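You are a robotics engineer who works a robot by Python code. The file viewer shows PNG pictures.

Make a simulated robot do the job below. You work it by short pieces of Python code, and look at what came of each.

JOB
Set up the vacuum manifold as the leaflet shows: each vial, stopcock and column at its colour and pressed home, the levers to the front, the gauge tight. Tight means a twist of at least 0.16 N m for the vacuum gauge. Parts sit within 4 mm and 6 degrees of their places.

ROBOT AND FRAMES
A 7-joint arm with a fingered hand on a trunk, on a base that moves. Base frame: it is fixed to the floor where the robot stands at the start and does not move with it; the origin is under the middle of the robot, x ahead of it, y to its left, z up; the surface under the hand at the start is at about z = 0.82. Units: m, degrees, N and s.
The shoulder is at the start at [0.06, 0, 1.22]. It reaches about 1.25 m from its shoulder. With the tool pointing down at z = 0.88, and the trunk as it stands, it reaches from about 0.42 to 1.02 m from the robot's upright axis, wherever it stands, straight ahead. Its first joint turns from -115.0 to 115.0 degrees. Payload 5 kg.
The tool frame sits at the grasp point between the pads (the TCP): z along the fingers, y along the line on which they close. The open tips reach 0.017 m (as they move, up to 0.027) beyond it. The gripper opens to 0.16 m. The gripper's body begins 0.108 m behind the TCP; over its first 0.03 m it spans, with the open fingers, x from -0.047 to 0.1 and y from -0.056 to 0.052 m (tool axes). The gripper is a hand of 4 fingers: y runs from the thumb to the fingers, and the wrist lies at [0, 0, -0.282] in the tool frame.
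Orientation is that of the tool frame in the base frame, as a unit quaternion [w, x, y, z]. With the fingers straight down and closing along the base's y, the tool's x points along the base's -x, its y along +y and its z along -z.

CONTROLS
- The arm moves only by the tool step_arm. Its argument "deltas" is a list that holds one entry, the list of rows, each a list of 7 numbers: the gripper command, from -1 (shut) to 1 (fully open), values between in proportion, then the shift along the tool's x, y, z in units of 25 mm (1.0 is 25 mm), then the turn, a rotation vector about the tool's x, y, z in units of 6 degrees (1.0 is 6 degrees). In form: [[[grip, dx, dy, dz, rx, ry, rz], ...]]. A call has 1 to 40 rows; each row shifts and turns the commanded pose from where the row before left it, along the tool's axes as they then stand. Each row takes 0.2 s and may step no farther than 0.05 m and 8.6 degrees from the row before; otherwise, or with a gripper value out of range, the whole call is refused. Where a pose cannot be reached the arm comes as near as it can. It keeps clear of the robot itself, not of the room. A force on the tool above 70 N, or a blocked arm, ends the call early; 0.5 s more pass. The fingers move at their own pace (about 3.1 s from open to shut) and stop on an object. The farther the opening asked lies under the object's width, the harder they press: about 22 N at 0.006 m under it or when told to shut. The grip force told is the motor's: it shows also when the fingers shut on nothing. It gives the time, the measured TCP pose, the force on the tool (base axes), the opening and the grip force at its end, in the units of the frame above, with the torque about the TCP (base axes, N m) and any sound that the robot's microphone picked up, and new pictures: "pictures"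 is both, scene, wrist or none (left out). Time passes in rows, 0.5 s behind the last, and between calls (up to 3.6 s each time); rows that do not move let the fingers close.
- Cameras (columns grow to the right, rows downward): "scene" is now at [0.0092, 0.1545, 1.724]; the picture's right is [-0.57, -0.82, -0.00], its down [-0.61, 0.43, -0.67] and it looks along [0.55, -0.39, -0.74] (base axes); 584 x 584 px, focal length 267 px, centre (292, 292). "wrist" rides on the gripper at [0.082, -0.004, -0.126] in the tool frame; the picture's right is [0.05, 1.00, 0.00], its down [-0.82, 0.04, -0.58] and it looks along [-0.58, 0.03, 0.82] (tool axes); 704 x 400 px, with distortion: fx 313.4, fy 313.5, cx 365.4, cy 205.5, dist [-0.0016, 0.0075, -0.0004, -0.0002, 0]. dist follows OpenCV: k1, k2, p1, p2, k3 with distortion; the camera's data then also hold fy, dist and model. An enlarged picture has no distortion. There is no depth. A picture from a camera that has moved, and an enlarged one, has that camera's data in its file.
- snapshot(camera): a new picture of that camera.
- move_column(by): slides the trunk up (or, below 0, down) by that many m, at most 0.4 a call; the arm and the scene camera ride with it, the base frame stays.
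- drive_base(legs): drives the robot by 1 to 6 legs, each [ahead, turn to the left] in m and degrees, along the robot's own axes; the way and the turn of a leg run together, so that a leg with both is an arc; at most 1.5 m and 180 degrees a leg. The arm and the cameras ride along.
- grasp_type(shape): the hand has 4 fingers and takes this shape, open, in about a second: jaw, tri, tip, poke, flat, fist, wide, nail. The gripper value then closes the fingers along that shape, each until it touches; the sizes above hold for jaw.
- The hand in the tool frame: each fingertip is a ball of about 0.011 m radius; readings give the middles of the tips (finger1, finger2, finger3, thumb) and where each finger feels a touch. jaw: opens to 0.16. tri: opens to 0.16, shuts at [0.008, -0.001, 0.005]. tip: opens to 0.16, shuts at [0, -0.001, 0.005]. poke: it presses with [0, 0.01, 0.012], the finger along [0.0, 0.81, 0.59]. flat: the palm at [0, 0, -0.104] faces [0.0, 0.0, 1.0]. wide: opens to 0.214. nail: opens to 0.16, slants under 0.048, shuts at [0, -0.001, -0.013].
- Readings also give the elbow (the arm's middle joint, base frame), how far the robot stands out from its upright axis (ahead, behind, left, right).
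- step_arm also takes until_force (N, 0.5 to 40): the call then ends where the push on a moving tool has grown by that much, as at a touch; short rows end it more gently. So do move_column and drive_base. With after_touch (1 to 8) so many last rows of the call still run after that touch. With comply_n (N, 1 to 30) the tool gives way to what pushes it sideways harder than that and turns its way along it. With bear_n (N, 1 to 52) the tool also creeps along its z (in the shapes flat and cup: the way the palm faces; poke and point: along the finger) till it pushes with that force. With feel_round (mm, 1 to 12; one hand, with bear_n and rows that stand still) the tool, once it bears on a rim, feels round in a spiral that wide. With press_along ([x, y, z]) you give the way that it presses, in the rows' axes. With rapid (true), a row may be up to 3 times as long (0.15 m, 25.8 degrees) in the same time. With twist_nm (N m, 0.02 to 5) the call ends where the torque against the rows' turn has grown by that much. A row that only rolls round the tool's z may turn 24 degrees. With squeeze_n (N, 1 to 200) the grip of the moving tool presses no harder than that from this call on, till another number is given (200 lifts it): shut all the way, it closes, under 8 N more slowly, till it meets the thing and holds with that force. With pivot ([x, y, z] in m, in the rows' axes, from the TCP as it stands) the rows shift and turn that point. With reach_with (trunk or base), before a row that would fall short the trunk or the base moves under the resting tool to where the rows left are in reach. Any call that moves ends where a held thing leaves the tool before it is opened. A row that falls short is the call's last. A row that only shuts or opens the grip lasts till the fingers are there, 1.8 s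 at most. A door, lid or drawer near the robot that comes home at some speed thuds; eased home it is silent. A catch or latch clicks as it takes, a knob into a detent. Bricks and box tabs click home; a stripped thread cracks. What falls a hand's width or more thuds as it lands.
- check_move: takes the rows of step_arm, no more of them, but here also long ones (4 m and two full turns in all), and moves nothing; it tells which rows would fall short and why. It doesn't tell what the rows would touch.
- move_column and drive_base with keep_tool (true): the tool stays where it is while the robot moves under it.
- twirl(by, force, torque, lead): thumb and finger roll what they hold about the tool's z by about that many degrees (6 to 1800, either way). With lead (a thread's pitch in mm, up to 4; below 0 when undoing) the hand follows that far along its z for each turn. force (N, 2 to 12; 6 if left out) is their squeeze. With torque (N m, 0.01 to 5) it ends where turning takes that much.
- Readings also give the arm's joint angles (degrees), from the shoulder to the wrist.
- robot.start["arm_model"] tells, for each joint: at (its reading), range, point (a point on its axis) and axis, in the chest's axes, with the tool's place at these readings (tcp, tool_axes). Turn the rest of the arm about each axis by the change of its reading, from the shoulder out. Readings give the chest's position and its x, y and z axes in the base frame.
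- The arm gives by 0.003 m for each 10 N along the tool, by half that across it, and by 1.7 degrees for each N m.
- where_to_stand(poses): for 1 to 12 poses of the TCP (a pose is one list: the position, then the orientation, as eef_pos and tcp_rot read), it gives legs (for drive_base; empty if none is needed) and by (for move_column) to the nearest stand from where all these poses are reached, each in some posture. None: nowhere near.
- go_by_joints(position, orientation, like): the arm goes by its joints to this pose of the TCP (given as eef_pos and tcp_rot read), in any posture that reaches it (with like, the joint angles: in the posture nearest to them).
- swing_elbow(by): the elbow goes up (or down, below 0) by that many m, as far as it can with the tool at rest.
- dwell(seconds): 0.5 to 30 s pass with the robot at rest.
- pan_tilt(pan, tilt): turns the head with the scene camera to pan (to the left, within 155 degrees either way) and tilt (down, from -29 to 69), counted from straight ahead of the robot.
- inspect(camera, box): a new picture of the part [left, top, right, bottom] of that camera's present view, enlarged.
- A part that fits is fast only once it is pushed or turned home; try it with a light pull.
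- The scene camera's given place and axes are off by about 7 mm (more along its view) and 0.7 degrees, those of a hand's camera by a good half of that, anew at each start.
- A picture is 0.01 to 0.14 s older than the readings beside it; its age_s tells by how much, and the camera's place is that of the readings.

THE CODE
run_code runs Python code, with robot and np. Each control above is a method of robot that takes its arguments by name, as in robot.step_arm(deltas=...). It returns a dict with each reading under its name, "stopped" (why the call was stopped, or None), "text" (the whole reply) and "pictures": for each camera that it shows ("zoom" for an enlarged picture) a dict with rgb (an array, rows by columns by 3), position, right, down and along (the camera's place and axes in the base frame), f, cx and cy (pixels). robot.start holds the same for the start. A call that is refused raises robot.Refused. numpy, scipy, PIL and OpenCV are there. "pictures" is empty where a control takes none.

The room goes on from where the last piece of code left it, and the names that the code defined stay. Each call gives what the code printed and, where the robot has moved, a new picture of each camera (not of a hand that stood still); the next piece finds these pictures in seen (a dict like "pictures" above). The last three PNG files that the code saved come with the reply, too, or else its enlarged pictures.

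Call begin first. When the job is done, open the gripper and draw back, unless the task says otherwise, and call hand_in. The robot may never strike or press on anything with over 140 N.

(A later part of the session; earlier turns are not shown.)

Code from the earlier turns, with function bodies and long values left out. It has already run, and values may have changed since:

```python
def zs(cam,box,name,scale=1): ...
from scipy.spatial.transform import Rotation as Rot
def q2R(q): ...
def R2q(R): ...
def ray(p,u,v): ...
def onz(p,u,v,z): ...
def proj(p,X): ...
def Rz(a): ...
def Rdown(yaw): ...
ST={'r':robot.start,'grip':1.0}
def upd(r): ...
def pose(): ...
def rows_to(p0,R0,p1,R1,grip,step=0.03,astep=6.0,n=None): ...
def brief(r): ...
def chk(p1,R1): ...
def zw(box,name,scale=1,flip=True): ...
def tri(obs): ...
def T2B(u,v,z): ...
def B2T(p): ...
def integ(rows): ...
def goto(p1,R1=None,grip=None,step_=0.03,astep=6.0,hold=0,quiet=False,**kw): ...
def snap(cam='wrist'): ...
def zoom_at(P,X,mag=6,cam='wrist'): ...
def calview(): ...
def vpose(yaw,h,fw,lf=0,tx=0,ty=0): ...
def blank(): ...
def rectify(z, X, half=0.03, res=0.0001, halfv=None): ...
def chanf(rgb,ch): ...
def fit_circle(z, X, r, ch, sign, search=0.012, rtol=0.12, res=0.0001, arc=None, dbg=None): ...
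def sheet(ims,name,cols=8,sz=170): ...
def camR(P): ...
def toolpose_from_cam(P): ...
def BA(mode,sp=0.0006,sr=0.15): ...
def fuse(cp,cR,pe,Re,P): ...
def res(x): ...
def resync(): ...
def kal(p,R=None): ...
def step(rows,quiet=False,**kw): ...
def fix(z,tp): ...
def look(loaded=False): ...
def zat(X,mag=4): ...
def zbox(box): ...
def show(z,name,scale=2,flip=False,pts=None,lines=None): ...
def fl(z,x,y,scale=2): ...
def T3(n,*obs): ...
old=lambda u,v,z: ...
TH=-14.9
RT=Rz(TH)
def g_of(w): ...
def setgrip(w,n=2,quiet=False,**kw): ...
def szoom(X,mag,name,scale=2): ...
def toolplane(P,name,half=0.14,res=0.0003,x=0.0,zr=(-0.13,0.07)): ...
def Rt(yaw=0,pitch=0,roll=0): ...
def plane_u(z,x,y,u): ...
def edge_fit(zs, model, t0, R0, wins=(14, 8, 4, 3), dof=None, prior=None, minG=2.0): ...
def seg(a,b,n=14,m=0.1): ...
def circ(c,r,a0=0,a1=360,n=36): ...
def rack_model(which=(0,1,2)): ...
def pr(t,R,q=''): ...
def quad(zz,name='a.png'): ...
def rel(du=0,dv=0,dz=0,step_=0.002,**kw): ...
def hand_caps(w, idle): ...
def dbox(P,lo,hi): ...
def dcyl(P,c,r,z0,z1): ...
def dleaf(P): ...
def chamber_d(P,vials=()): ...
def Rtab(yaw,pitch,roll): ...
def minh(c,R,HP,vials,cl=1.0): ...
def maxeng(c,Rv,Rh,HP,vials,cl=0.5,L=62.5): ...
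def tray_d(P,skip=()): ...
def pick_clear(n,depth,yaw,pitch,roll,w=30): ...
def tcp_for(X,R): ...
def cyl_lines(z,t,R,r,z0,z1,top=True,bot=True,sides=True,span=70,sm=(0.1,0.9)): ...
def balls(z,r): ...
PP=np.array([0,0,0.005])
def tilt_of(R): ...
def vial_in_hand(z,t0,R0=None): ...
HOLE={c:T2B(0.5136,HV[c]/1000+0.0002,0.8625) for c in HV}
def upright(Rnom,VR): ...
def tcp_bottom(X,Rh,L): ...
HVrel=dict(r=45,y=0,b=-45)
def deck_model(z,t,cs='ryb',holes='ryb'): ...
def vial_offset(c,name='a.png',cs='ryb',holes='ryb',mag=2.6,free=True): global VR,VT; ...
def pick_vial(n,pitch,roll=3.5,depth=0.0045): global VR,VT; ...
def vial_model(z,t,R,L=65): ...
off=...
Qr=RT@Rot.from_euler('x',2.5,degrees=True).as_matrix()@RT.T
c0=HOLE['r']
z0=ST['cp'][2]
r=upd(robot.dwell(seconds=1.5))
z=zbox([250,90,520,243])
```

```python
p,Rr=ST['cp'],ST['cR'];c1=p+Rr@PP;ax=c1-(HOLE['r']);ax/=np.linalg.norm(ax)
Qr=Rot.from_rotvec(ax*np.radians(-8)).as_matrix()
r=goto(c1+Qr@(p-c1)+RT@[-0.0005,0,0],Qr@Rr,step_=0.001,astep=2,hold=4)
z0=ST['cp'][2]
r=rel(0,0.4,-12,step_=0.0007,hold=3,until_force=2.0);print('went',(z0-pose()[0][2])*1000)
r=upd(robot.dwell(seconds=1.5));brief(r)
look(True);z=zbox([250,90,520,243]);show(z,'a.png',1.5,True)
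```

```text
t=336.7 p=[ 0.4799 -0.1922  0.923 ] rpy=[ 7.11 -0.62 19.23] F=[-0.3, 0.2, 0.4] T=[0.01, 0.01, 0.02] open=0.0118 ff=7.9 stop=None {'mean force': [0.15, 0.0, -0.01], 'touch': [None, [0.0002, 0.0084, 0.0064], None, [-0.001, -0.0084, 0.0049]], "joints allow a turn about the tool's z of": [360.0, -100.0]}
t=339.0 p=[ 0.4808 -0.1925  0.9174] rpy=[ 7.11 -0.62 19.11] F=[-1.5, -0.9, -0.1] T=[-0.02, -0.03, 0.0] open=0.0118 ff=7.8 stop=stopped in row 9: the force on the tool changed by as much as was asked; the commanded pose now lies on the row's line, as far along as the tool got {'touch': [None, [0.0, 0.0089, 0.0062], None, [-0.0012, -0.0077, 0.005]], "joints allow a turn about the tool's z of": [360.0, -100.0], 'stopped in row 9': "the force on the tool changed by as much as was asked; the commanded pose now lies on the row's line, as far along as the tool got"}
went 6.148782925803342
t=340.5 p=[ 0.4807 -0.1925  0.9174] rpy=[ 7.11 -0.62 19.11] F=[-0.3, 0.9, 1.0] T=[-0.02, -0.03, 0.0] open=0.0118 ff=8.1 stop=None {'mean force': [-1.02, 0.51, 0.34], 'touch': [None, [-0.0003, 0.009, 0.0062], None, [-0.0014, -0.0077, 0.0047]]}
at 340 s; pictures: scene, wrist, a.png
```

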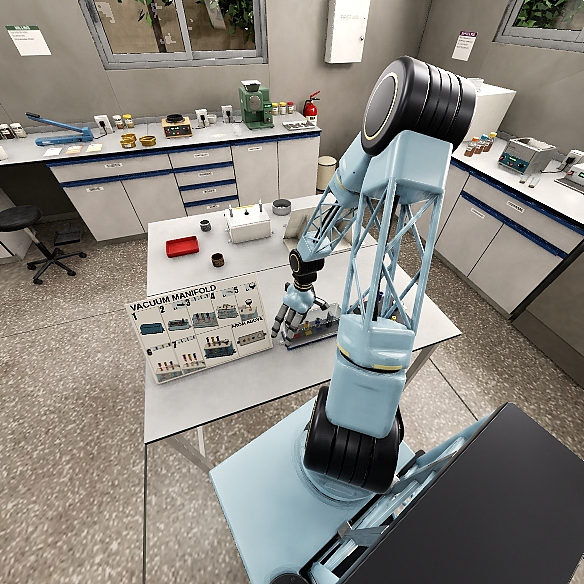

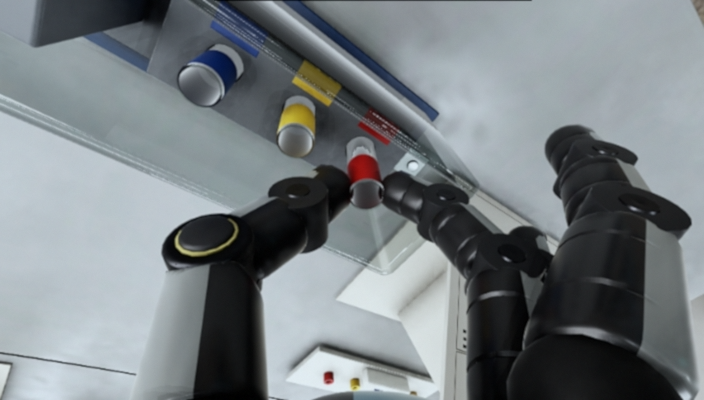

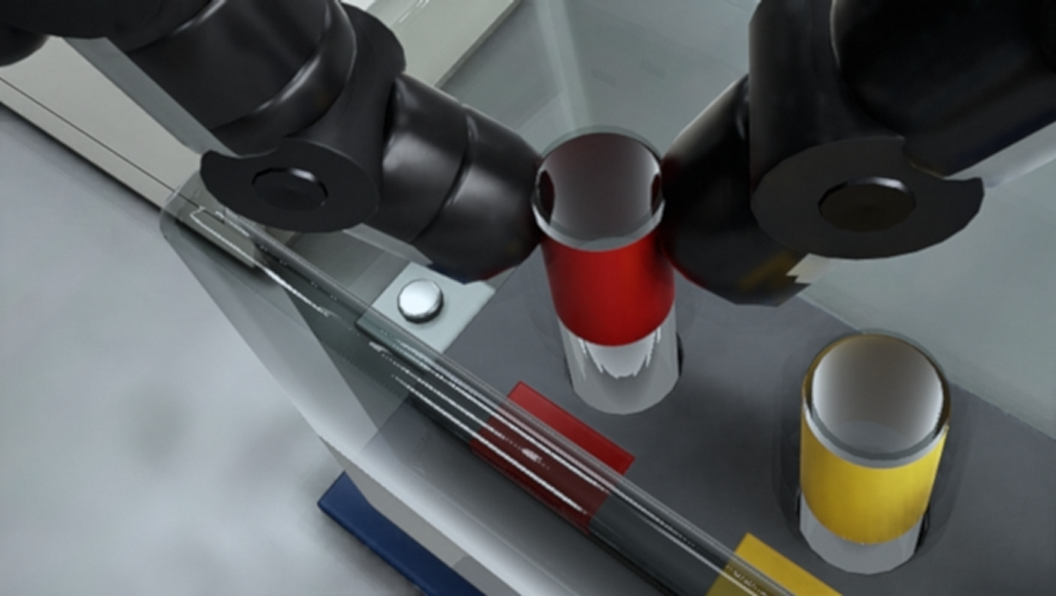

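```python
rel(-0.5,0,1.5,quiet=True)
r=step([[-1,0,0,0,0,0,0]]*4,squeeze_n=2,quiet=True)
r=step([[g_of(0.021),0,0,0,0,0,0]]*4);print(r['fingertips'])
r=rel(dz=35,step_=0.005,hold=2)
goto(T2B(0.52,-0.12,1.0),Rt(0,8,0),hold=3,quiet=True)
look();zv1=zat(HOLE['y']+[0,0,0.02],2.8);show(zv1,'a.png',2,True)
goto(T2B(0.47,-0.12,1.0),Rt(0,-15,0),hold=3,quiet=True)
look();zv2=zat(HOLE['y']+[0,0,0.01],2.8);show(zv2,'b.png',2,True)
```

```text
t=344.0 p=[ 0.4789 -0.1913  0.9207] rpy=[ 6.98 -0.71 19.11] F=[-3.2, 2.0, 2.3] T=[-0.06, -0.06, -0.05] open=0.0209 ff=0.0 stop=None {'mean force': [-1.65, 1.32, 1.07], 'touch': [None, None, None, [-0.0093, -0.0409, -0.0088]], "joints allow a turn about the tool's z of": [360.0, -100.0]}
[[0.0302, 0.1113, -0.0054], [0.0004, 0.0217, 0.0067], [-0.03, 0.112, -0.0059], [-0.0005, -0.0233, 0.0039]]
t=345.9 p=[ 0.4819 -0.1907  0.9554] rpy=[ 7.11 -0.62 19.23] F=[-0.4, -0.2, 0.2] T=[0.0, -0.04, -0.06] open=0.0202 ff=0.0 stop=None {'mean force': [-0.52, -0.01, 0.03], "joints allow a turn about the tool's z of": [360.0, -100.0]}
at 349 s; pictures: scene, wrist, a.png, b.png
```

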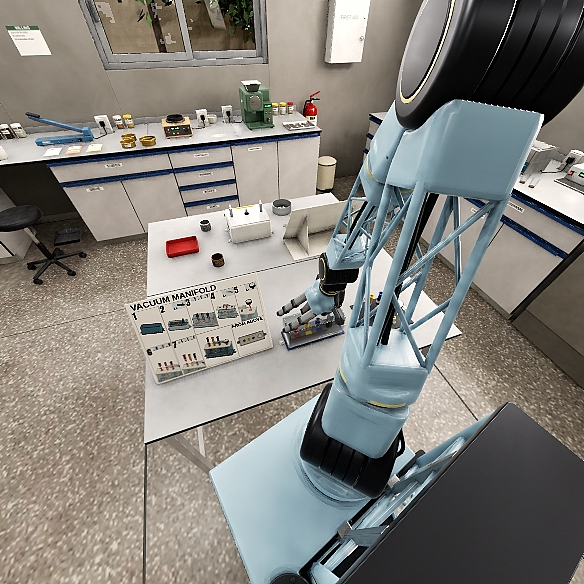

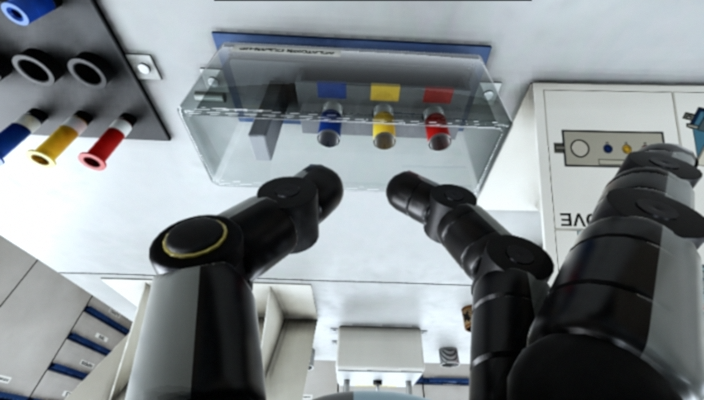

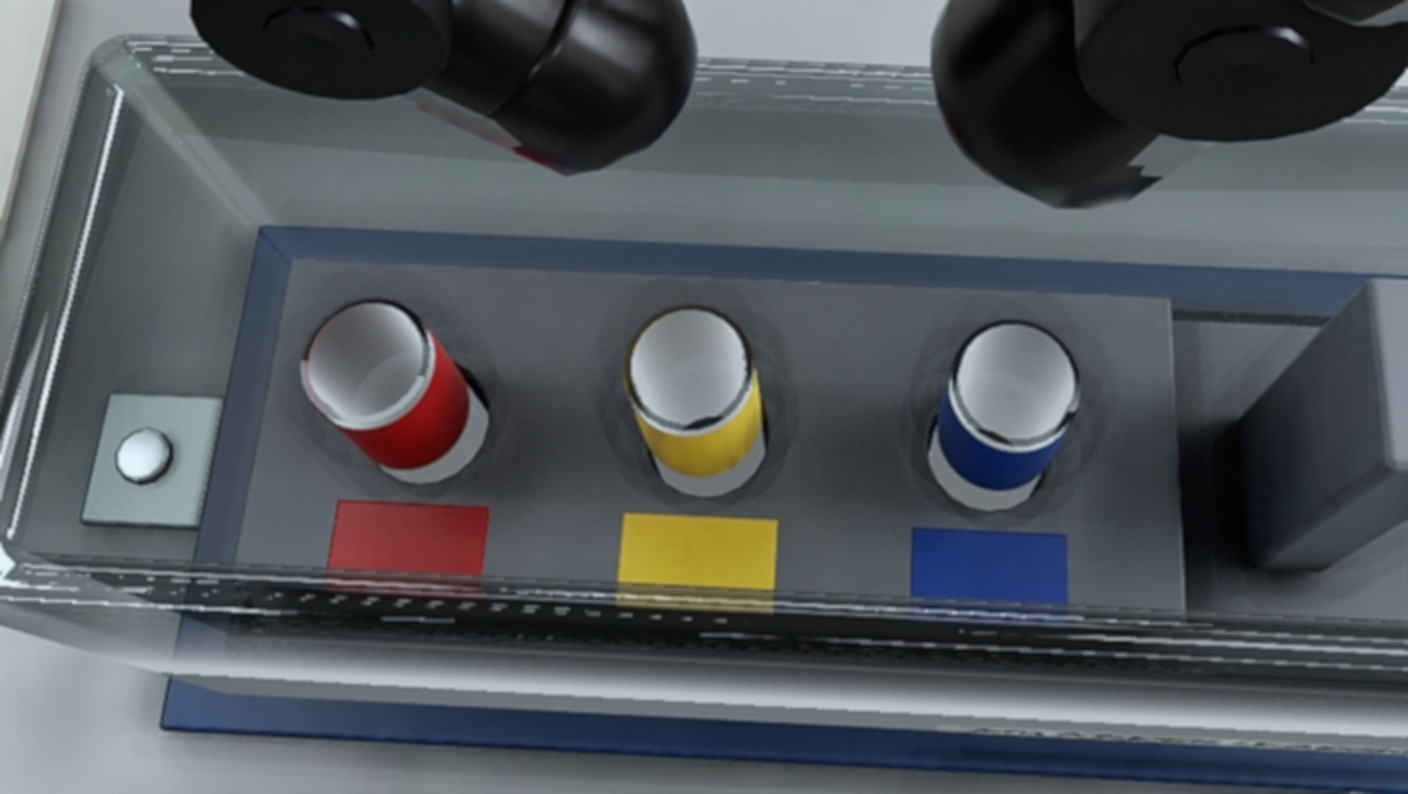

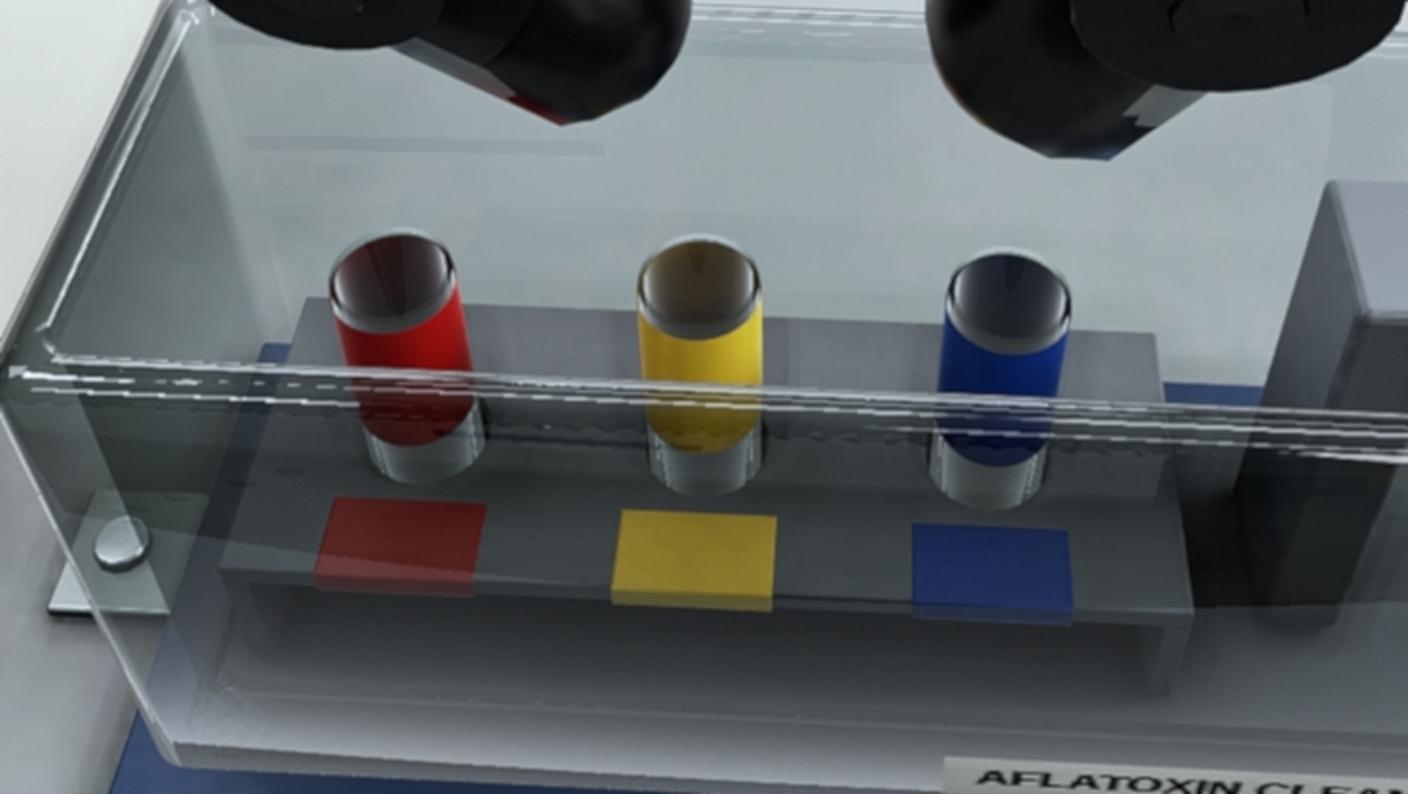

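```python
def plate_model(front=True,back=True):
    M=[]
    if front: M+=[seg((-44.6,-120.5,0),(-44.6,120.5,0),30,0.03)]
    if back: M+=[seg((44.6,-120.5,0),(44.6,120.5,0),30,0.03)]
    M+=[seg((15,120.5,0),(44,120.5,0),10),seg((-44,120.5,0),(-15,120.5,0),10),seg((15,-120.5,0),(44,-120.5,0),10),seg((-44,-120.5,0),(-15,-120.5,0),10)]
    return M
for z in (zv1,zv2):
    td,Rd,q=edge_fit(z,deck_model(z,HOLE['y'],'ryb',''),HOLE['y'],RT,wins=(12,6,4,3),dof=[0,1,2,5]);pr(td,Rd,q)
    for c in 'ryb':
        t0=td+Rd@[0,HVrel[c]/1000,0.0385]
        M=cyl_lines(z,t0,RT,9.15,-30,-2,span=60)
        t,R,q=edge_fit(z,M,t0,RT,wins=(14,8,4,3),dof=[0,1,2]);print(' ',c,(B2T(t-t0)*1000).round(1),q)
tops={}
for c,a,b in [('r',(369,359),(394,275)),('y',(691,367),(699,281)),('b',(1016,383),(1009,294))]: tops[c]=T3('top '+c,(zv1,*a),(zv2,*b))
T3('yellow patch',(zv1,624,513),(zv2,621,510));T3('plate BL',(zv1,261,226),(zv2,262,343));T3('deck BL',(zv1,290,259),(zv2,307,297));T3('bolt',(zv1,144,453),(zv2,122,540));
```

```text
[ 512.1 -102.7  863.4] [0.   0.   0.21] (0.03979304730279393, 1.0, 78)
  r [ 0.4  1.6 -3.8] (0.27109136814098533, 0.9285714285714286, 70)
  y [  0.1   0.1 -13.4] (0.2867718638533328, 0.8983050847457628, 59)
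  b [  2.6  -1.2 -10. ] (0.2594955688275977, 0.8305084745762712, 59)
[ 512.  -103.4  862.8] [0.   0.   0.32] (0.025122154636673236, 1.0, 78)
  r [ 0.9  1.1 -0.8] (0.23960897128155534, 0.9861111111111112, 72)
  y [-0.3  0.2  2.8] (0.20364589969771396, 0.9420289855072463, 69)
  b [ 2.  -0.5 -0.7] (0.21536821550740864, 0.9857142857142858, 70)
top r [511.4 -58.  902.3] [0.36, 0.36]
top y [ 512.3 -103.1  903. ] [0.18, 0.18]
top b [ 512.2 -148.3  903.5] [0.22, 0.22]
yellow patch [499.2 -91.  862.8] [0.27, 0.27]
plate BL [556.4 -10.5 822.5] [0.19, 0.19]
deck BL [537.9 -30.8 861.7] [0.53, 0.53]
bolt [512.1   1.5 824.1] [0.36, 0.36]
at 349 s; pictures: none, as the robot has not moved
```

```python
goto(T2B(0.512,-0.103,0.98),Rt(-20,0,2),grip=-1,hold=4,quiet=True,squeeze_n=10)
print(ST['r']['fingertips'],ST['r']['opening'])
def press_vial(c,yaw):
    Rh=Rt(yaw,0,2);X=tops[c]
    goto(tcp_for(X+[0,0,0.05],Rh),Rh,quiet=True)
    goto(tcp_for(X+[0,0,0.016],Rh),Rh,step_=0.006,until_force=2.5,hold=1,quiet=True)
    r=rel(dz=-12,step_=0.001,until_force=2.5);za=r['eef_pos'][2]
    r=rel(dz=-8,step_=0.0006,until_force=10);print(c,'sank',(za-r['eef_pos'][2])*1000)
    r=upd(robot.dwell(seconds=1));brief(r)
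    r=rel(dz=35,step_=0.005,quiet=True)
press_vial('y',-20)
```

```text
[[0.0308, 0.1083, -0.0009], [0.0002, 0.0069, 0.0055], [-0.0305, 0.101, 0.0027], [0.0002, -0.0112, 0.0039]] 0.0
t=355.7 p=[ 0.4691 -0.2314  0.9216] rpy=[  2.17  -0.04 -34.7 ] F=[0.0, -0.3, 2.3] T=[0.02, 0.03, 0.0] open=0.0 ff=10.3 stop=stopped in row 6: the force on the tool changed by as much as was asked; the commanded pose now lies on the row's line, as far along as the tool got {"joints allow a turn about the tool's z of": [320.0, -150.0], 'stopped in row 6': "the force on the tool changed by as much as was asked; the commanded pose now lies on the row's line, as far along as the tool got"}
t=358.1 p=[ 0.47   -0.2317  0.9219] rpy=[  2.17  -0.04 -34.7 ] F=[-0.2, 0.2, 1.3] T=[0.02, -0.01, 0.04] open=0.0 ff=10.5 stop=stopped in row 9: the force on the tool changed by as much as was asked; the commanded pose now lies on the row's line, as far along as the tool got {"joints allow a turn about the tool's z of": [320.0, -150.0], 'stopped in row 9': "the force on the tool changed by as much as was asked; the commanded pose now lies on the row's line, as far along as the tool got"}
y sank -0.300000000000078
t=359.1 p=[ 0.4698 -0.232   0.9197] rpy=[  2.17  -0.04 -34.7 ] F=[-0.4, -0.1, 3.8] T=[0.05, -0.01, 0.03] open=0.0 ff=9.9 stop=None {'mean force': [0.4, 0.28, 3.37]}
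at 361 s; pictures: scene, wrist
```

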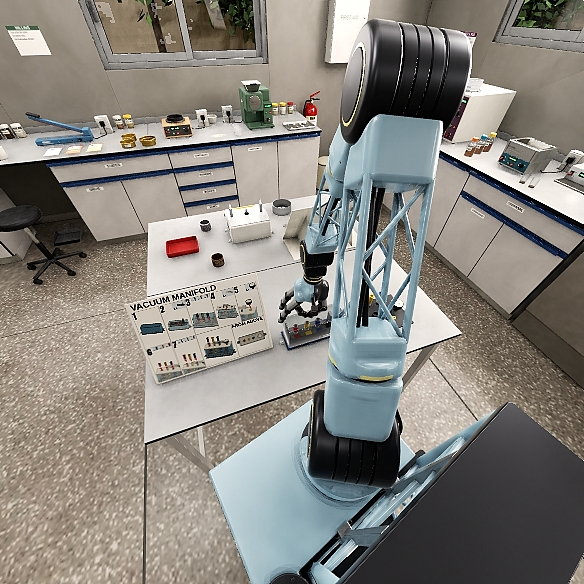

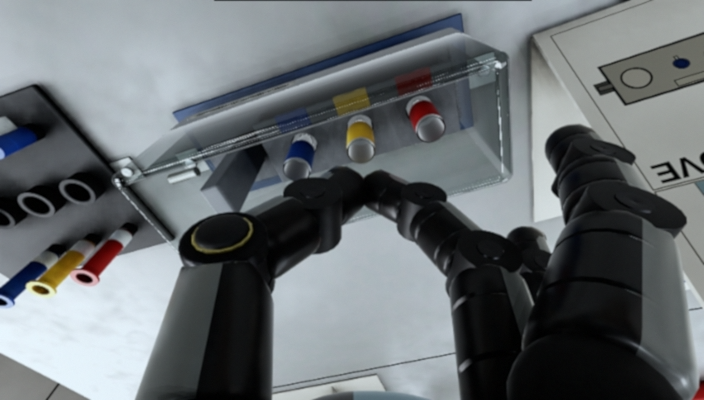

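```python
press_vial('b',-20)
rel(dz=15,step_=0.01,quiet=True)
press_vial('r',34)
goto(T2B(0.47,-0.12,1.0),Rt(0,-15,0),grip=g_of(0.04),hold=5,quiet=True)
look();zv3=zat(HOLE['y']+[0,0,0.01],2.8);show(zv3,'b.png',1.5,True)
```

```text
t=364.9 p=[ 0.456  -0.2753  0.9209] rpy=[  2.06  -0.06 -35.28] F=[0.4, 0.9, 1.0] T=[0.01, 0.0, 0.0] open=0.0 ff=10.3 stop=stopped in row 5: the force on the tool changed by as much as was asked; the commanded pose now lies on the row's line, as far along as the tool got {"joints allow a turn about the tool's z of": [330.0, -140.0], 'stopped in row 5': "the force on the tool changed by as much as was asked; the commanded pose now lies on the row's line, as far along as the tool got"}
t=367.2 p=[ 0.4553 -0.2748  0.9198] rpy=[  2.06  -0.06 -35.28] F=[-0.2, 0.1, 2.8] T=[0.02, 0.03, 0.0] open=0.0 ff=10.2 stop=stopped in row 9: the force on the tool changed by as much as was asked; the commanded pose now lies on the row's line, as far along as the tool got {"joints allow a turn about the tool's z of": [330.0, -140.0], 'stopped in row 9': "the force on the tool changed by as much as was asked; the commanded pose now lies on the row's line, as far along as the tool got"}
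b sank 1.100000000000101
t=368.2 p=[ 0.4552 -0.2748  0.9198] rpy=[  1.99  -0.21 -35.28] F=[0.3, -0.1, 3.0] T=[-0.01, -0.02, 0.03] open=0.0 ff=10.2 stop=None {'mean force': [-0.07, -0.26, 2.88]}
t=376.4 p=[ 0.4793 -0.1876  0.9211] rpy=[ 2.02  0.24 19.23] F=[-0.3, -0.4, 1.5] T=[0.01, -0.02, -0.03] open=0.0 ff=9.9 stop=stopped in row 5: the force on the tool changed by as much as was asked; the commanded pose now lies on the row's line, as far along as the tool got {"joints allow a turn about the tool's z of": [360.0, -100.0], 'stopped in row 5': "the force on the tool changed by as much as was asked; the commanded pose now lies on the row's line, as far along as the tool got"}
t=378.6 p=[ 0.4792 -0.1871  0.9209] rpy=[ 2.13  0.22 19.12] F=[-0.5, 0.3, 2.8] T=[-0.01, -0.01, -0.03] open=0.0 ff=9.9 stop=stopped in row 9: the force on the tool changed by as much as was asked; the commanded pose now lies on the row's line, as far along as the tool got {"joints allow a turn about the tool's z of": [360.0, -100.0], 'stopped in row 9': "the force on the tool changed by as much as was asked; the commanded pose now lies on the row's line, as far along as the tool got"}
r sank 0.19999999999997797
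t=379.6 p=[ 0.48   -0.1862  0.9206] rpy=[ 1.9   0.26 19.23] F=[0.5, 0.0, 2.2] T=[0.01, -0.01, -0.03] open=0.0 ff=9.4 stop=None {'mean force': [-0.06, -0.16, 2.8]}
at 384 s; pictures: scene, wrist, b.png
```

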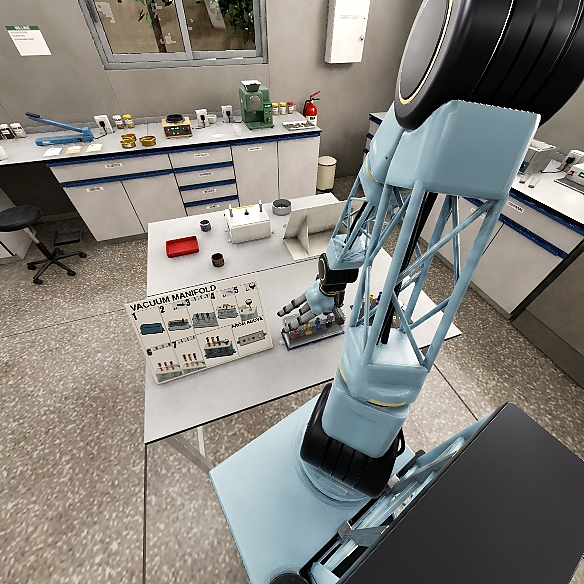

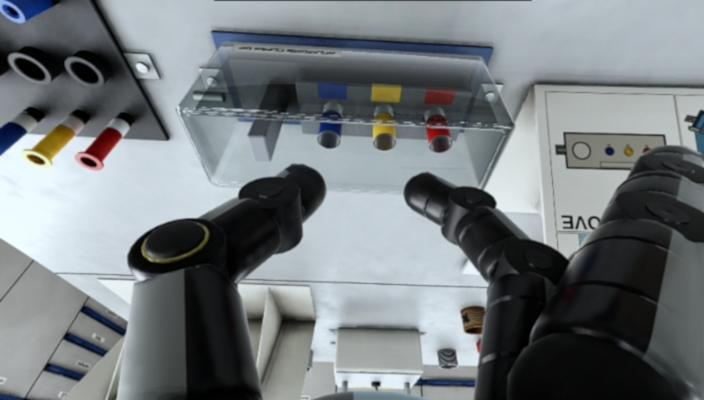

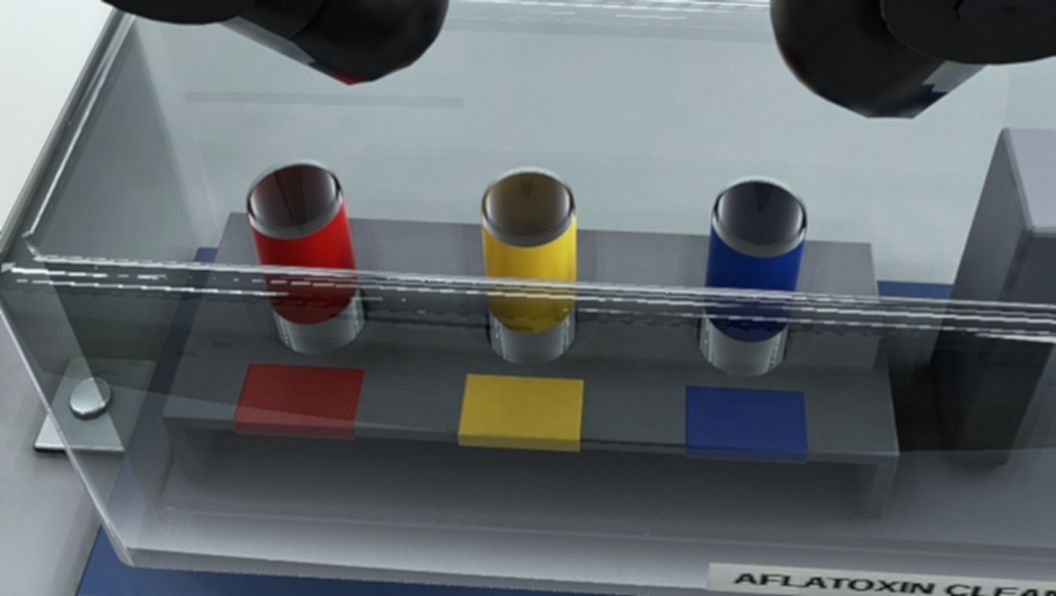

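```python
goto(T2B(0.55,-0.15,1.18),Rt(),grip=1,quiet=True)
r=upd(robot.grasp_type(shape='jaw'));ST['grip']=1
goto(T2B(0.80,0.0,1.2),Rt(),quiet=True)
LID=np.array([0.8425,-0.027,0.835]);print(B2T(LID))
l=B2T(LID)
r=goto(T2B(l[0]+0.02,l[1],1.05),Rt(0,5,0),hold=3);print(r['elbow'],r['joint angles'])
look();zl1=zat(LID,2.5);show(zl1,'a.png',2,True)
goto(T2B(l[0]+0.02,l[1]-0.03,1.05),Rt(45),quiet=True)
r=goto(T2B(l[0]+0.02,l[1]-0.03,1.03),Rt(90),hold=3);print(r['elbow'],r['joint angles'])
look();zl2=zbox([160,0,570,233]);show(zl2,'b.png',2,True)
```

```text
[0.8211 0.1905 0.835 ]
t=391.8 p=[ 0.8625 -0.0317  1.051 ] rpy=[  0.25   5.12 -14.94] F=[-0.7, 0.5, -0.2] T=[-0.04, -0.04, -0.02] open=0.1595 ff=0.0 stop=None {'mean force': [0.22, 0.25, 0.11], "joints allow a turn about the tool's z of": [270.0, -120.0]}
[0.4608, -0.1081, 1.5017] [18.0, 51.5, 28.1, 70.5, -21.5, 68.1, -64.5]
t=396.1 p=[ 0.8547 -0.0608  1.0301] rpy=[-0.05 -0.25 75.37] F=[0.0, 0.0, 0.0] T=[0.03, -0.03, -0.02] open=0.1595 ff=0.0 stop=None {'mean force': [0.29, -0.03, 0.29], "joints allow a turn about the tool's z of": [360.0, -40.0]}
[0.441, -0.1885, 1.4848] [30.6, 55.3, 46.5, 77.7, -41.1, 64.4, -144.2]
at 396 s; pictures: scene, wrist, a.png, b.png
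```

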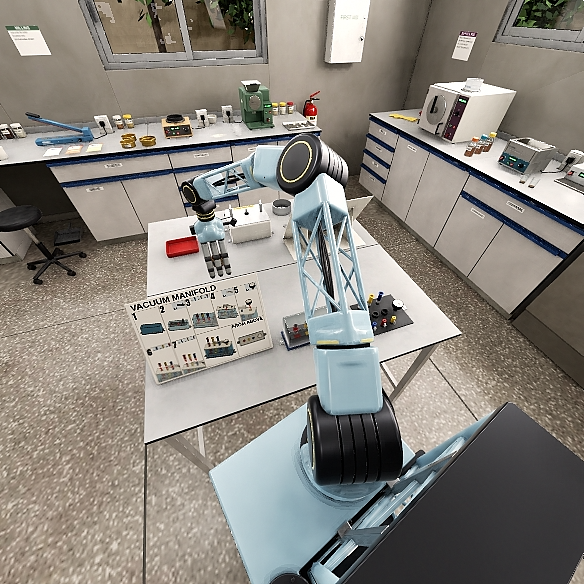

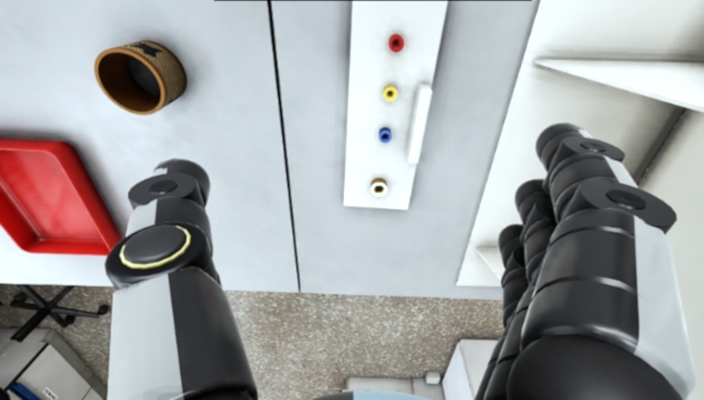

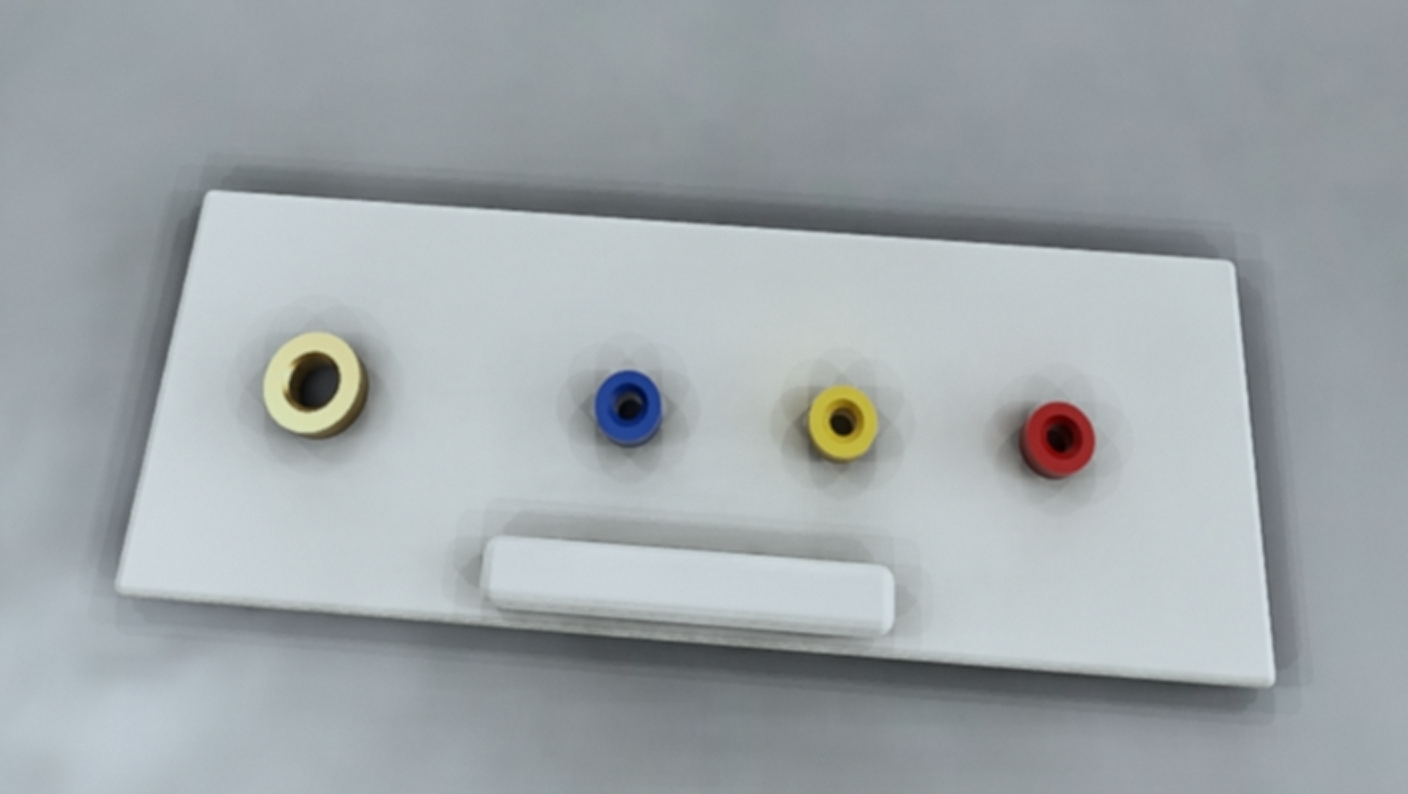

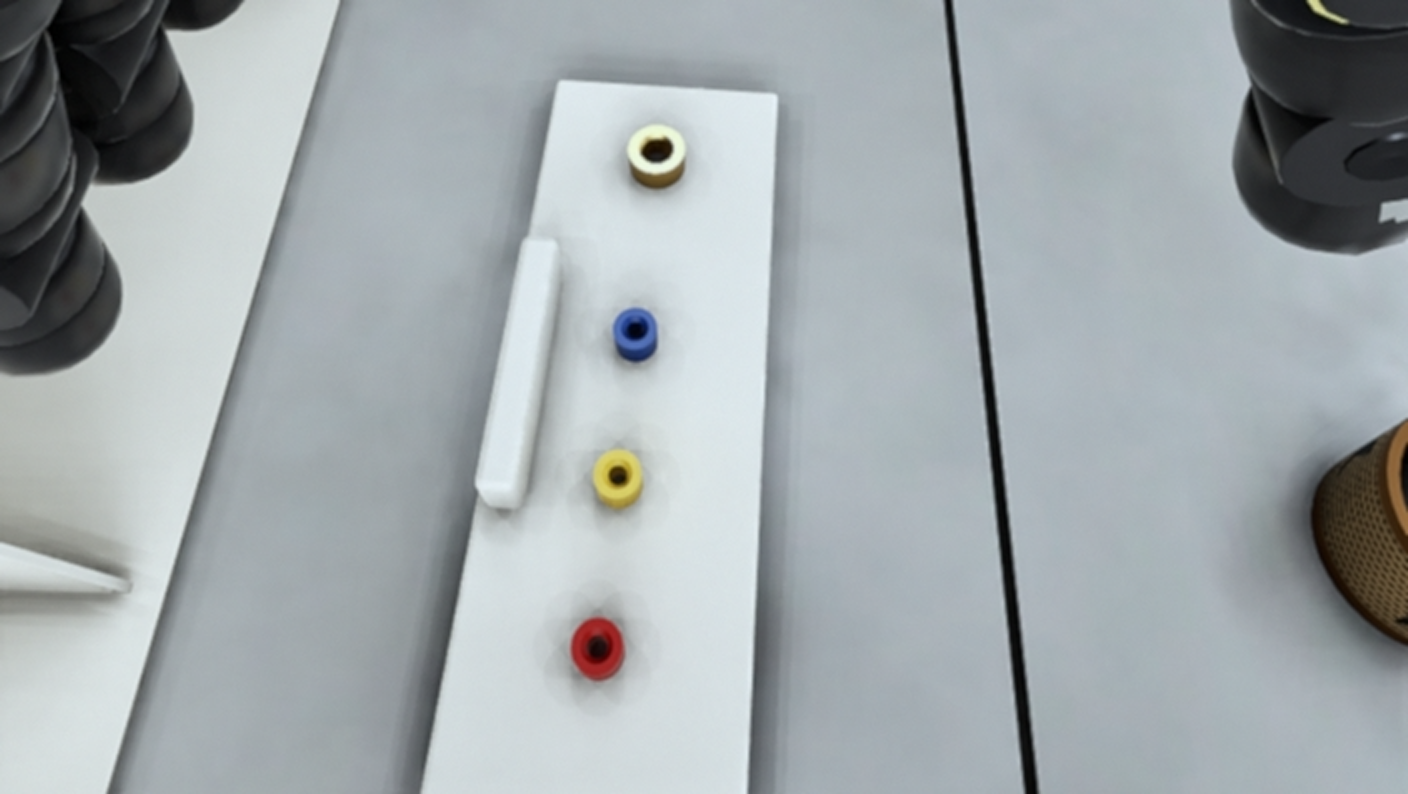

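```python
r=goto(T2B(l[0]+0.01,l[1]-0.19,0.92),Rt(90,-35,0),hold=3)
look();zl3=zat(T2B(l[0],l[1]-0.05,0.84),2.6);show(zl3,'a.png',2,True)
Lp={}
for n,a,b in [('g',(314,382),(657,150)),('b',(629,404),(635,329)),('y',(844,421),(618,474)),('r',(1060,436),(597,646))]: Lp[n]=T3(n,(zl1,*a),(zl2,*b))
T3('cFL',(zl1,115,588),(zl2,559,79));T3('cBL',(zl1,206,189),(zl2,779,94))
T3('hL',(zl1,491,566),(zl2,541,239));T3('hR',(zl1,891,596),(zl2,498,484));
```

```text
t=398.4 p=[ 0.8032 -0.2131  0.9193] rpy=[  0.06 -35.26  75.07] F=[-0.7, 0.4, -1.3] T=[-0.02, 0.0, 0.02] open=0.1595 ff=0.0 stop=None {'mean force': [0.01, 0.08, -0.27], "joints allow a turn about the tool's z of": [360.0, -10.0]}
g [819.2 273.1 843.5] [0.23, 0.23]
b [817.8 206.  844.1] [0.06, 0.06]
y [816.8 161.1 844.1] [0.06, 0.06]
r [815.9 116.2 844. ] [0.21, 0.21]
cFL [778.8 309.1 833.6] [0.05, 0.05]
cBL [862.4 309.1 830.2] [0.23, 0.23]
hL [785.6 230.  855.1] [0.27, 0.27]
hR [784.5 153.  855.8] [0.43, 0.43]
at 398 s; pictures: scene, wrist, a.png
```

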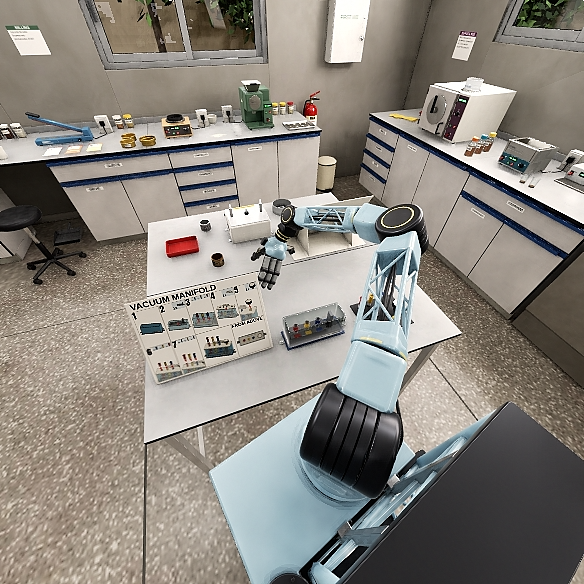

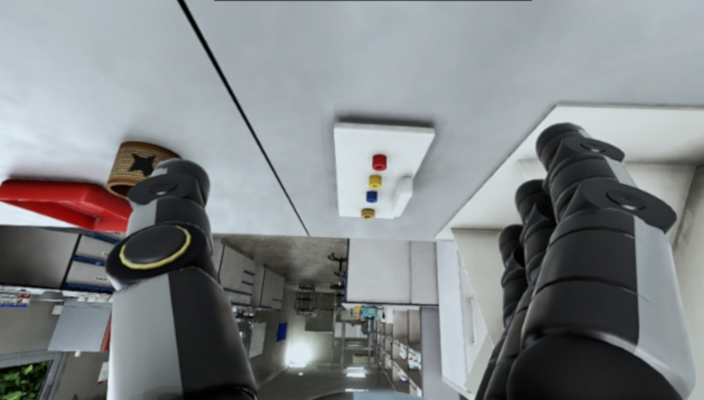

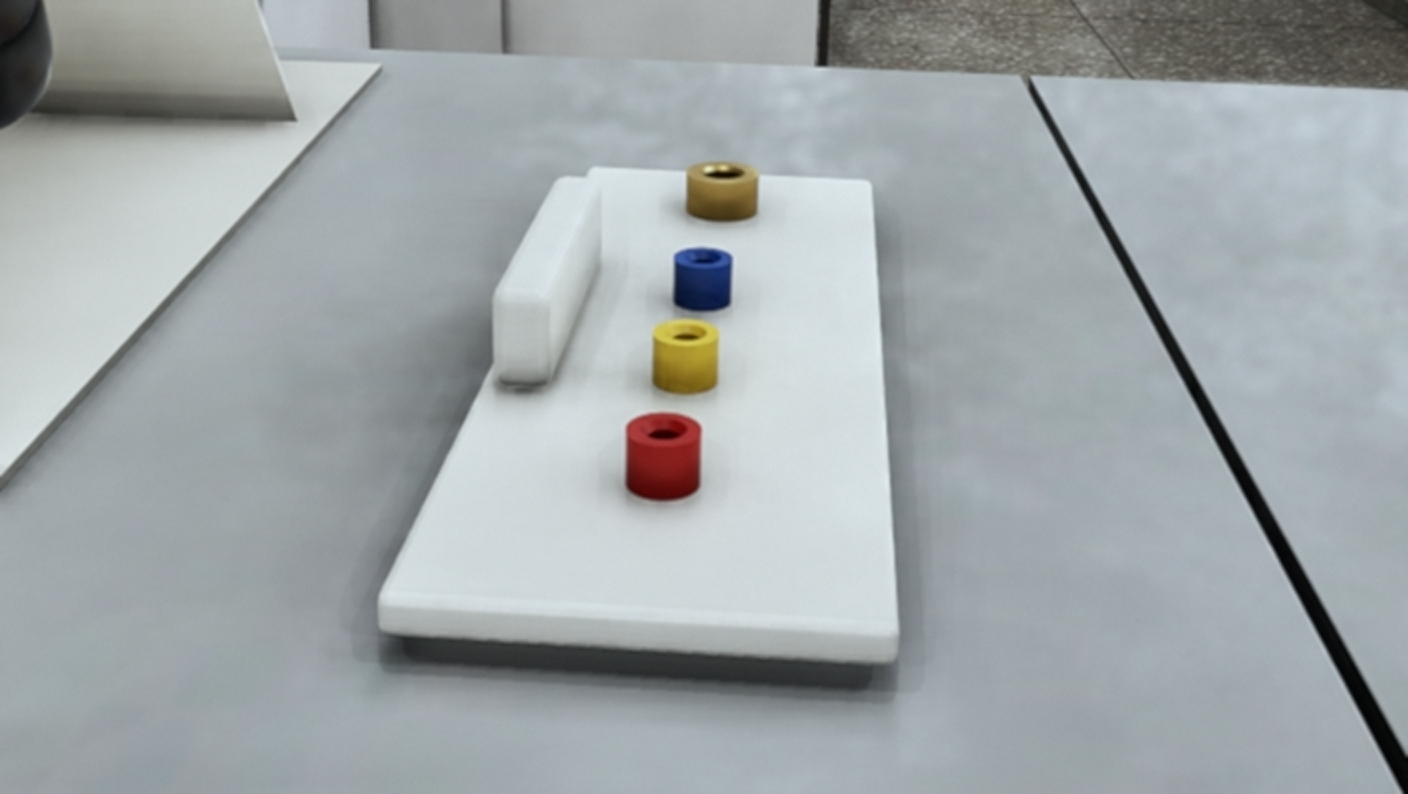

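```python
for n,a,b,c in [('g',(314,382),(657,150),(723,171)),('b',(629,404),(635,329),(703,257)),('y',(844,421),(618,474),(686,331)),('r',(1060,436),(597,646),(664,426))]: Lp[n]=T3(n,(zl1,*a),(zl2,*b),(zl3,*c))
T3('cFR',(zl1,1275,683),(zl3,379,594));T3('cBR',(zl1,1236,260),(zl3,899,626));T3('hR',(zl1,891,596),(zl2,498,484),(zl3,522,293))
def plane_v(z,x,y,v):
    o,d=ray(*fl(z,x,y));o=B2T(o);d=B2T(d);return ((o+d*(v-o[1])/d[1])*1000).round(1)
print('plate top/bottom',plane_v(zl3,640,610,0.073),plane_v(zl3,640,648,0.073),'port foot',plane_v(zl3,664,498,0.1162-0.007))
d=Lp['g']-Lp['r'];ly=np.degrees(np.arctan2(B2T(d)[1],B2T(d)[0]))-90;print('yaw',ly)
RL=Rz(TH+ly+180)   # lid frame: as it will lie on the chamber (x back, y left)
LC=np.mean([Lp['r']-RL@[0,.075,0],Lp['y']-RL@[0,.03,0],Lp['b']-RL@[0,-.015,0],Lp['g']-RL@[0,-.082,0]],0);print(B2T(LC))
HB=LC+RL@[0.032,0.005,0.0035]
Rg=Rt(90+ly,0,-1.0)
goto(T2B(l[0],l[1]-0.12,1.0),Rt(90,0,0),quiet=True,grip=g_of(0.05))
goto(tcp_for(HB+[0,0,0.10],Rg),Rg,quiet=True)
r=goto(tcp_for(HB+[0,0,0.03],Rg),Rg,grip=g_of(0.026),hold=6,step_=0.015);print(r['elbow'],r['joint angles'])
look();z=zbox([190,10,540,209]);show(z,'a.png',2,True,pts=[Lp[k] for k in Lp]+[HB+[0,0,0.008]])
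```

```text
g [819.1 272.3 845.5] [0.42, 0.52, 0.21]
b [817.7 205.8 845.2] [0.2, 0.29, 0.17]
y [816.7 161.  845.4] [0.25, 0.33, 0.14]
r [815.9 116.3 845.6] [0.37, 0.43, 0.16]
cFR [773.7  74.8 834.3] [0.12, 0.12]
cBR [856.6  72.6 834.5] [0.08, 0.08]
hR [784.3 153.  855.7] [0.3, 0.58, 0.33]
plate top/bottom [815.7  73.  834.9] [815.8  73.  827.8] port foot [816.5 109.2 835. ]
yaw -1.184168959592327
[0.8174 0.1908 0.8454]
t=404.0 p=[ 0.8066 -0.0203  0.8833] rpy=[-0.83  0.05 73.74] F=[-0.2, -0.1, -0.9] T=[0.04, 0.01, -0.01] open=0.0256 ff=0.1 stop=None {'mean force': [0.02, -0.28, -0.36], "joints allow a turn about the tool's z of": [360.0, -50.0]}
[0.4711, -0.2075, 1.4217] [31.1, 62.8, 46.8, 89.1, -55.1, 52.6, -128.5]
at 404 s; pictures: scene, wrist, a.png
```

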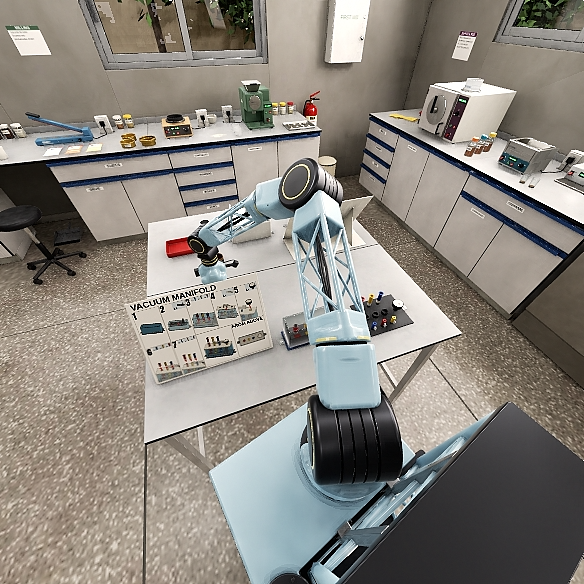

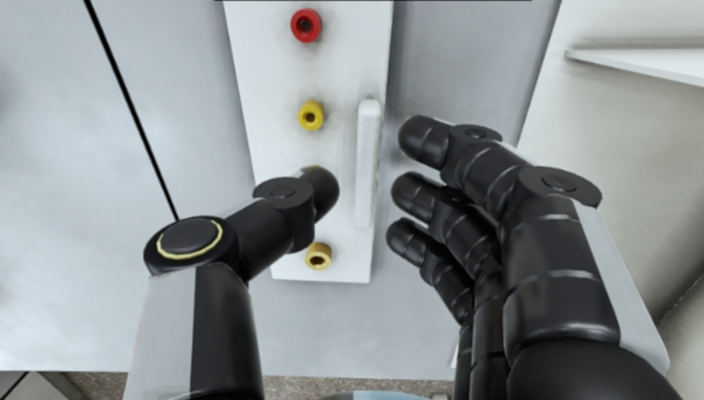

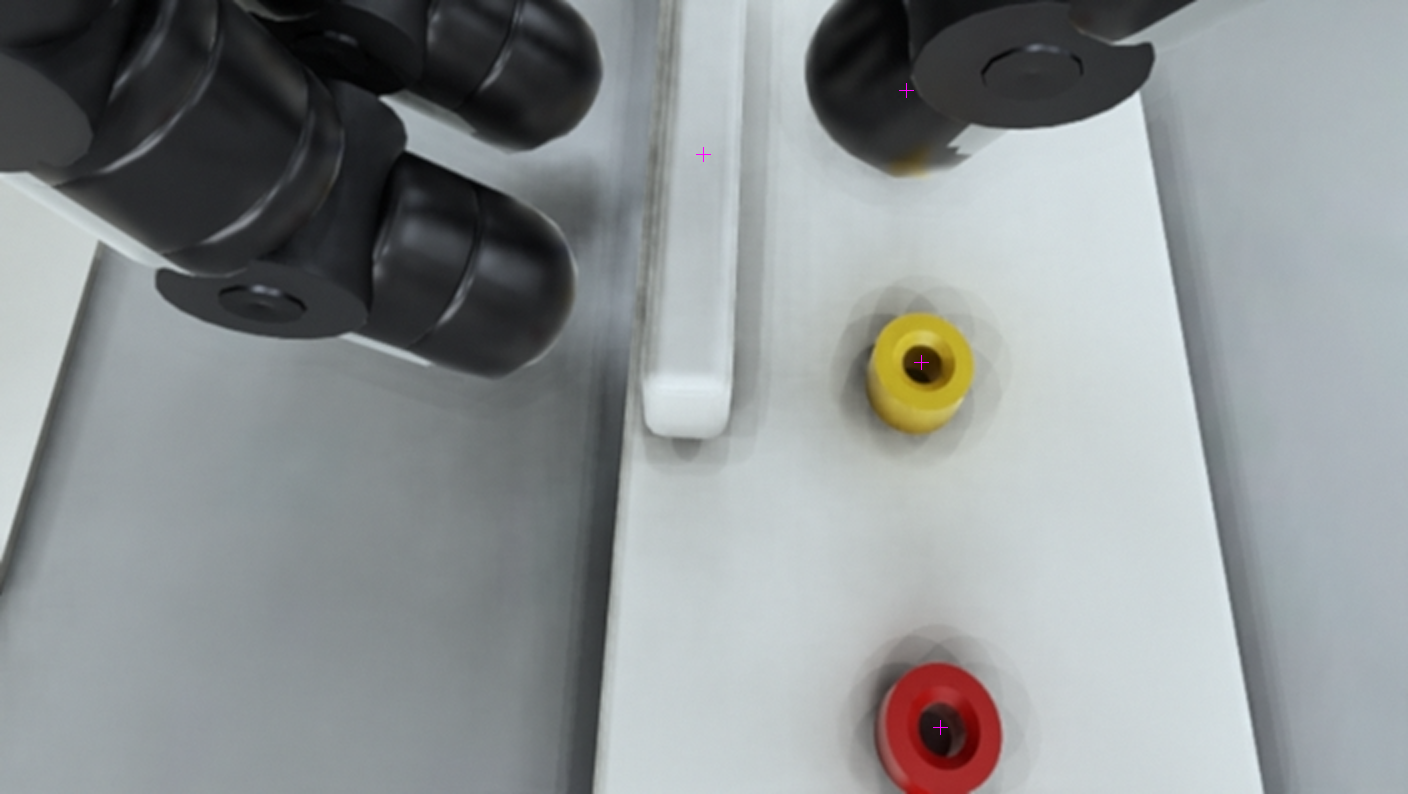

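```python
r=goto(tcp_for(HB+[0,0,-0.001],Rg),Rg,step_=0.003,hold=2,until_force=2.5)
r=setgrip(0.0,n=5,squeeze_n=200)
GP=ST['cp'].copy()
look(True);zz=[zbox([150,0,580,244])]
for h in [0.004,0.010,0.02]:
    r=goto(GP+[0,0,h],step_=0.002,hold=5,quiet=True);print(h,r['mean force'],r['wrist_torque'],r['opening'],r['finger_force'],r.get('touch'))
    look(True);zz.append(zbox([150,0,580,244]))
quad(zz)
```

```text
t=406.8 p=[ 0.8074 -0.0207  0.8539] rpy=[-0.83  0.05 73.74] F=[-0.4, 0.9, -0.6] T=[-0.02, 0.01, -0.01] open=0.0256 ff=0.1 stop=None {'mean force': [0.07, -0.03, 0.08], "joints allow a turn about the tool's z of": [360.0, -50.0]}
t=409.5 p=[ 0.8074 -0.0208  0.8534] rpy=[-0.66  0.07 73.74] F=[0.1, 0.1, -0.3] T=[0.01, 0.05, -0.03] open=0.0088 ff=21.6 stop=None {'mean force': [0.24, -0.14, 0.05], 'touch': [[0.0298, 0.0061, 0.006], [0.0001, 0.0058, 0.0056], [-0.03, 0.0066, 0.0061], [-0.0002, -0.0067, 0.0027]], "joints allow a turn about the tool's z of": [360.0, -50.0]}
[[0.0296, 0.0144, 0.0061], [0.0, 0.0139, 0.006], [-0.0303, 0.0151, 0.0061], [0.0004, -0.0159, 0.0033]]
0.004 [0.12, -0.02, -1.77] [0.02, 0.06, 0.0] 0.0088 21.1 [[0.0293, 0.0057, 0.0059], [-0.0003, 0.0057, 0.0061], [-0.0298, 0.006, 0.0063], [-0.0002, -0.0065, 0.0028]]
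0.01 [0.3, 0.01, -2.07] [-0.01, 0.1, -0.02] 0.0088 21.5 [[0.03, 0.006, 0.0062], [-0.0003, 0.0057, 0.0057], [-0.0301, 0.0068, 0.006], [-0.0005, -0.0054, 0.0034]]
0.02 [-0.12, 0.26, -1.86] [-0.02, 0.06, 0.0] 0.0088 22.3 [[0.0301, 0.0063, 0.0063], [0.0, 0.0067, 0.0054], [-0.0305, 0.006, 0.0058], [-0.0005, -0.0057, 0.0025]]
at 415 s; pictures: scene, wrist, a.png
```

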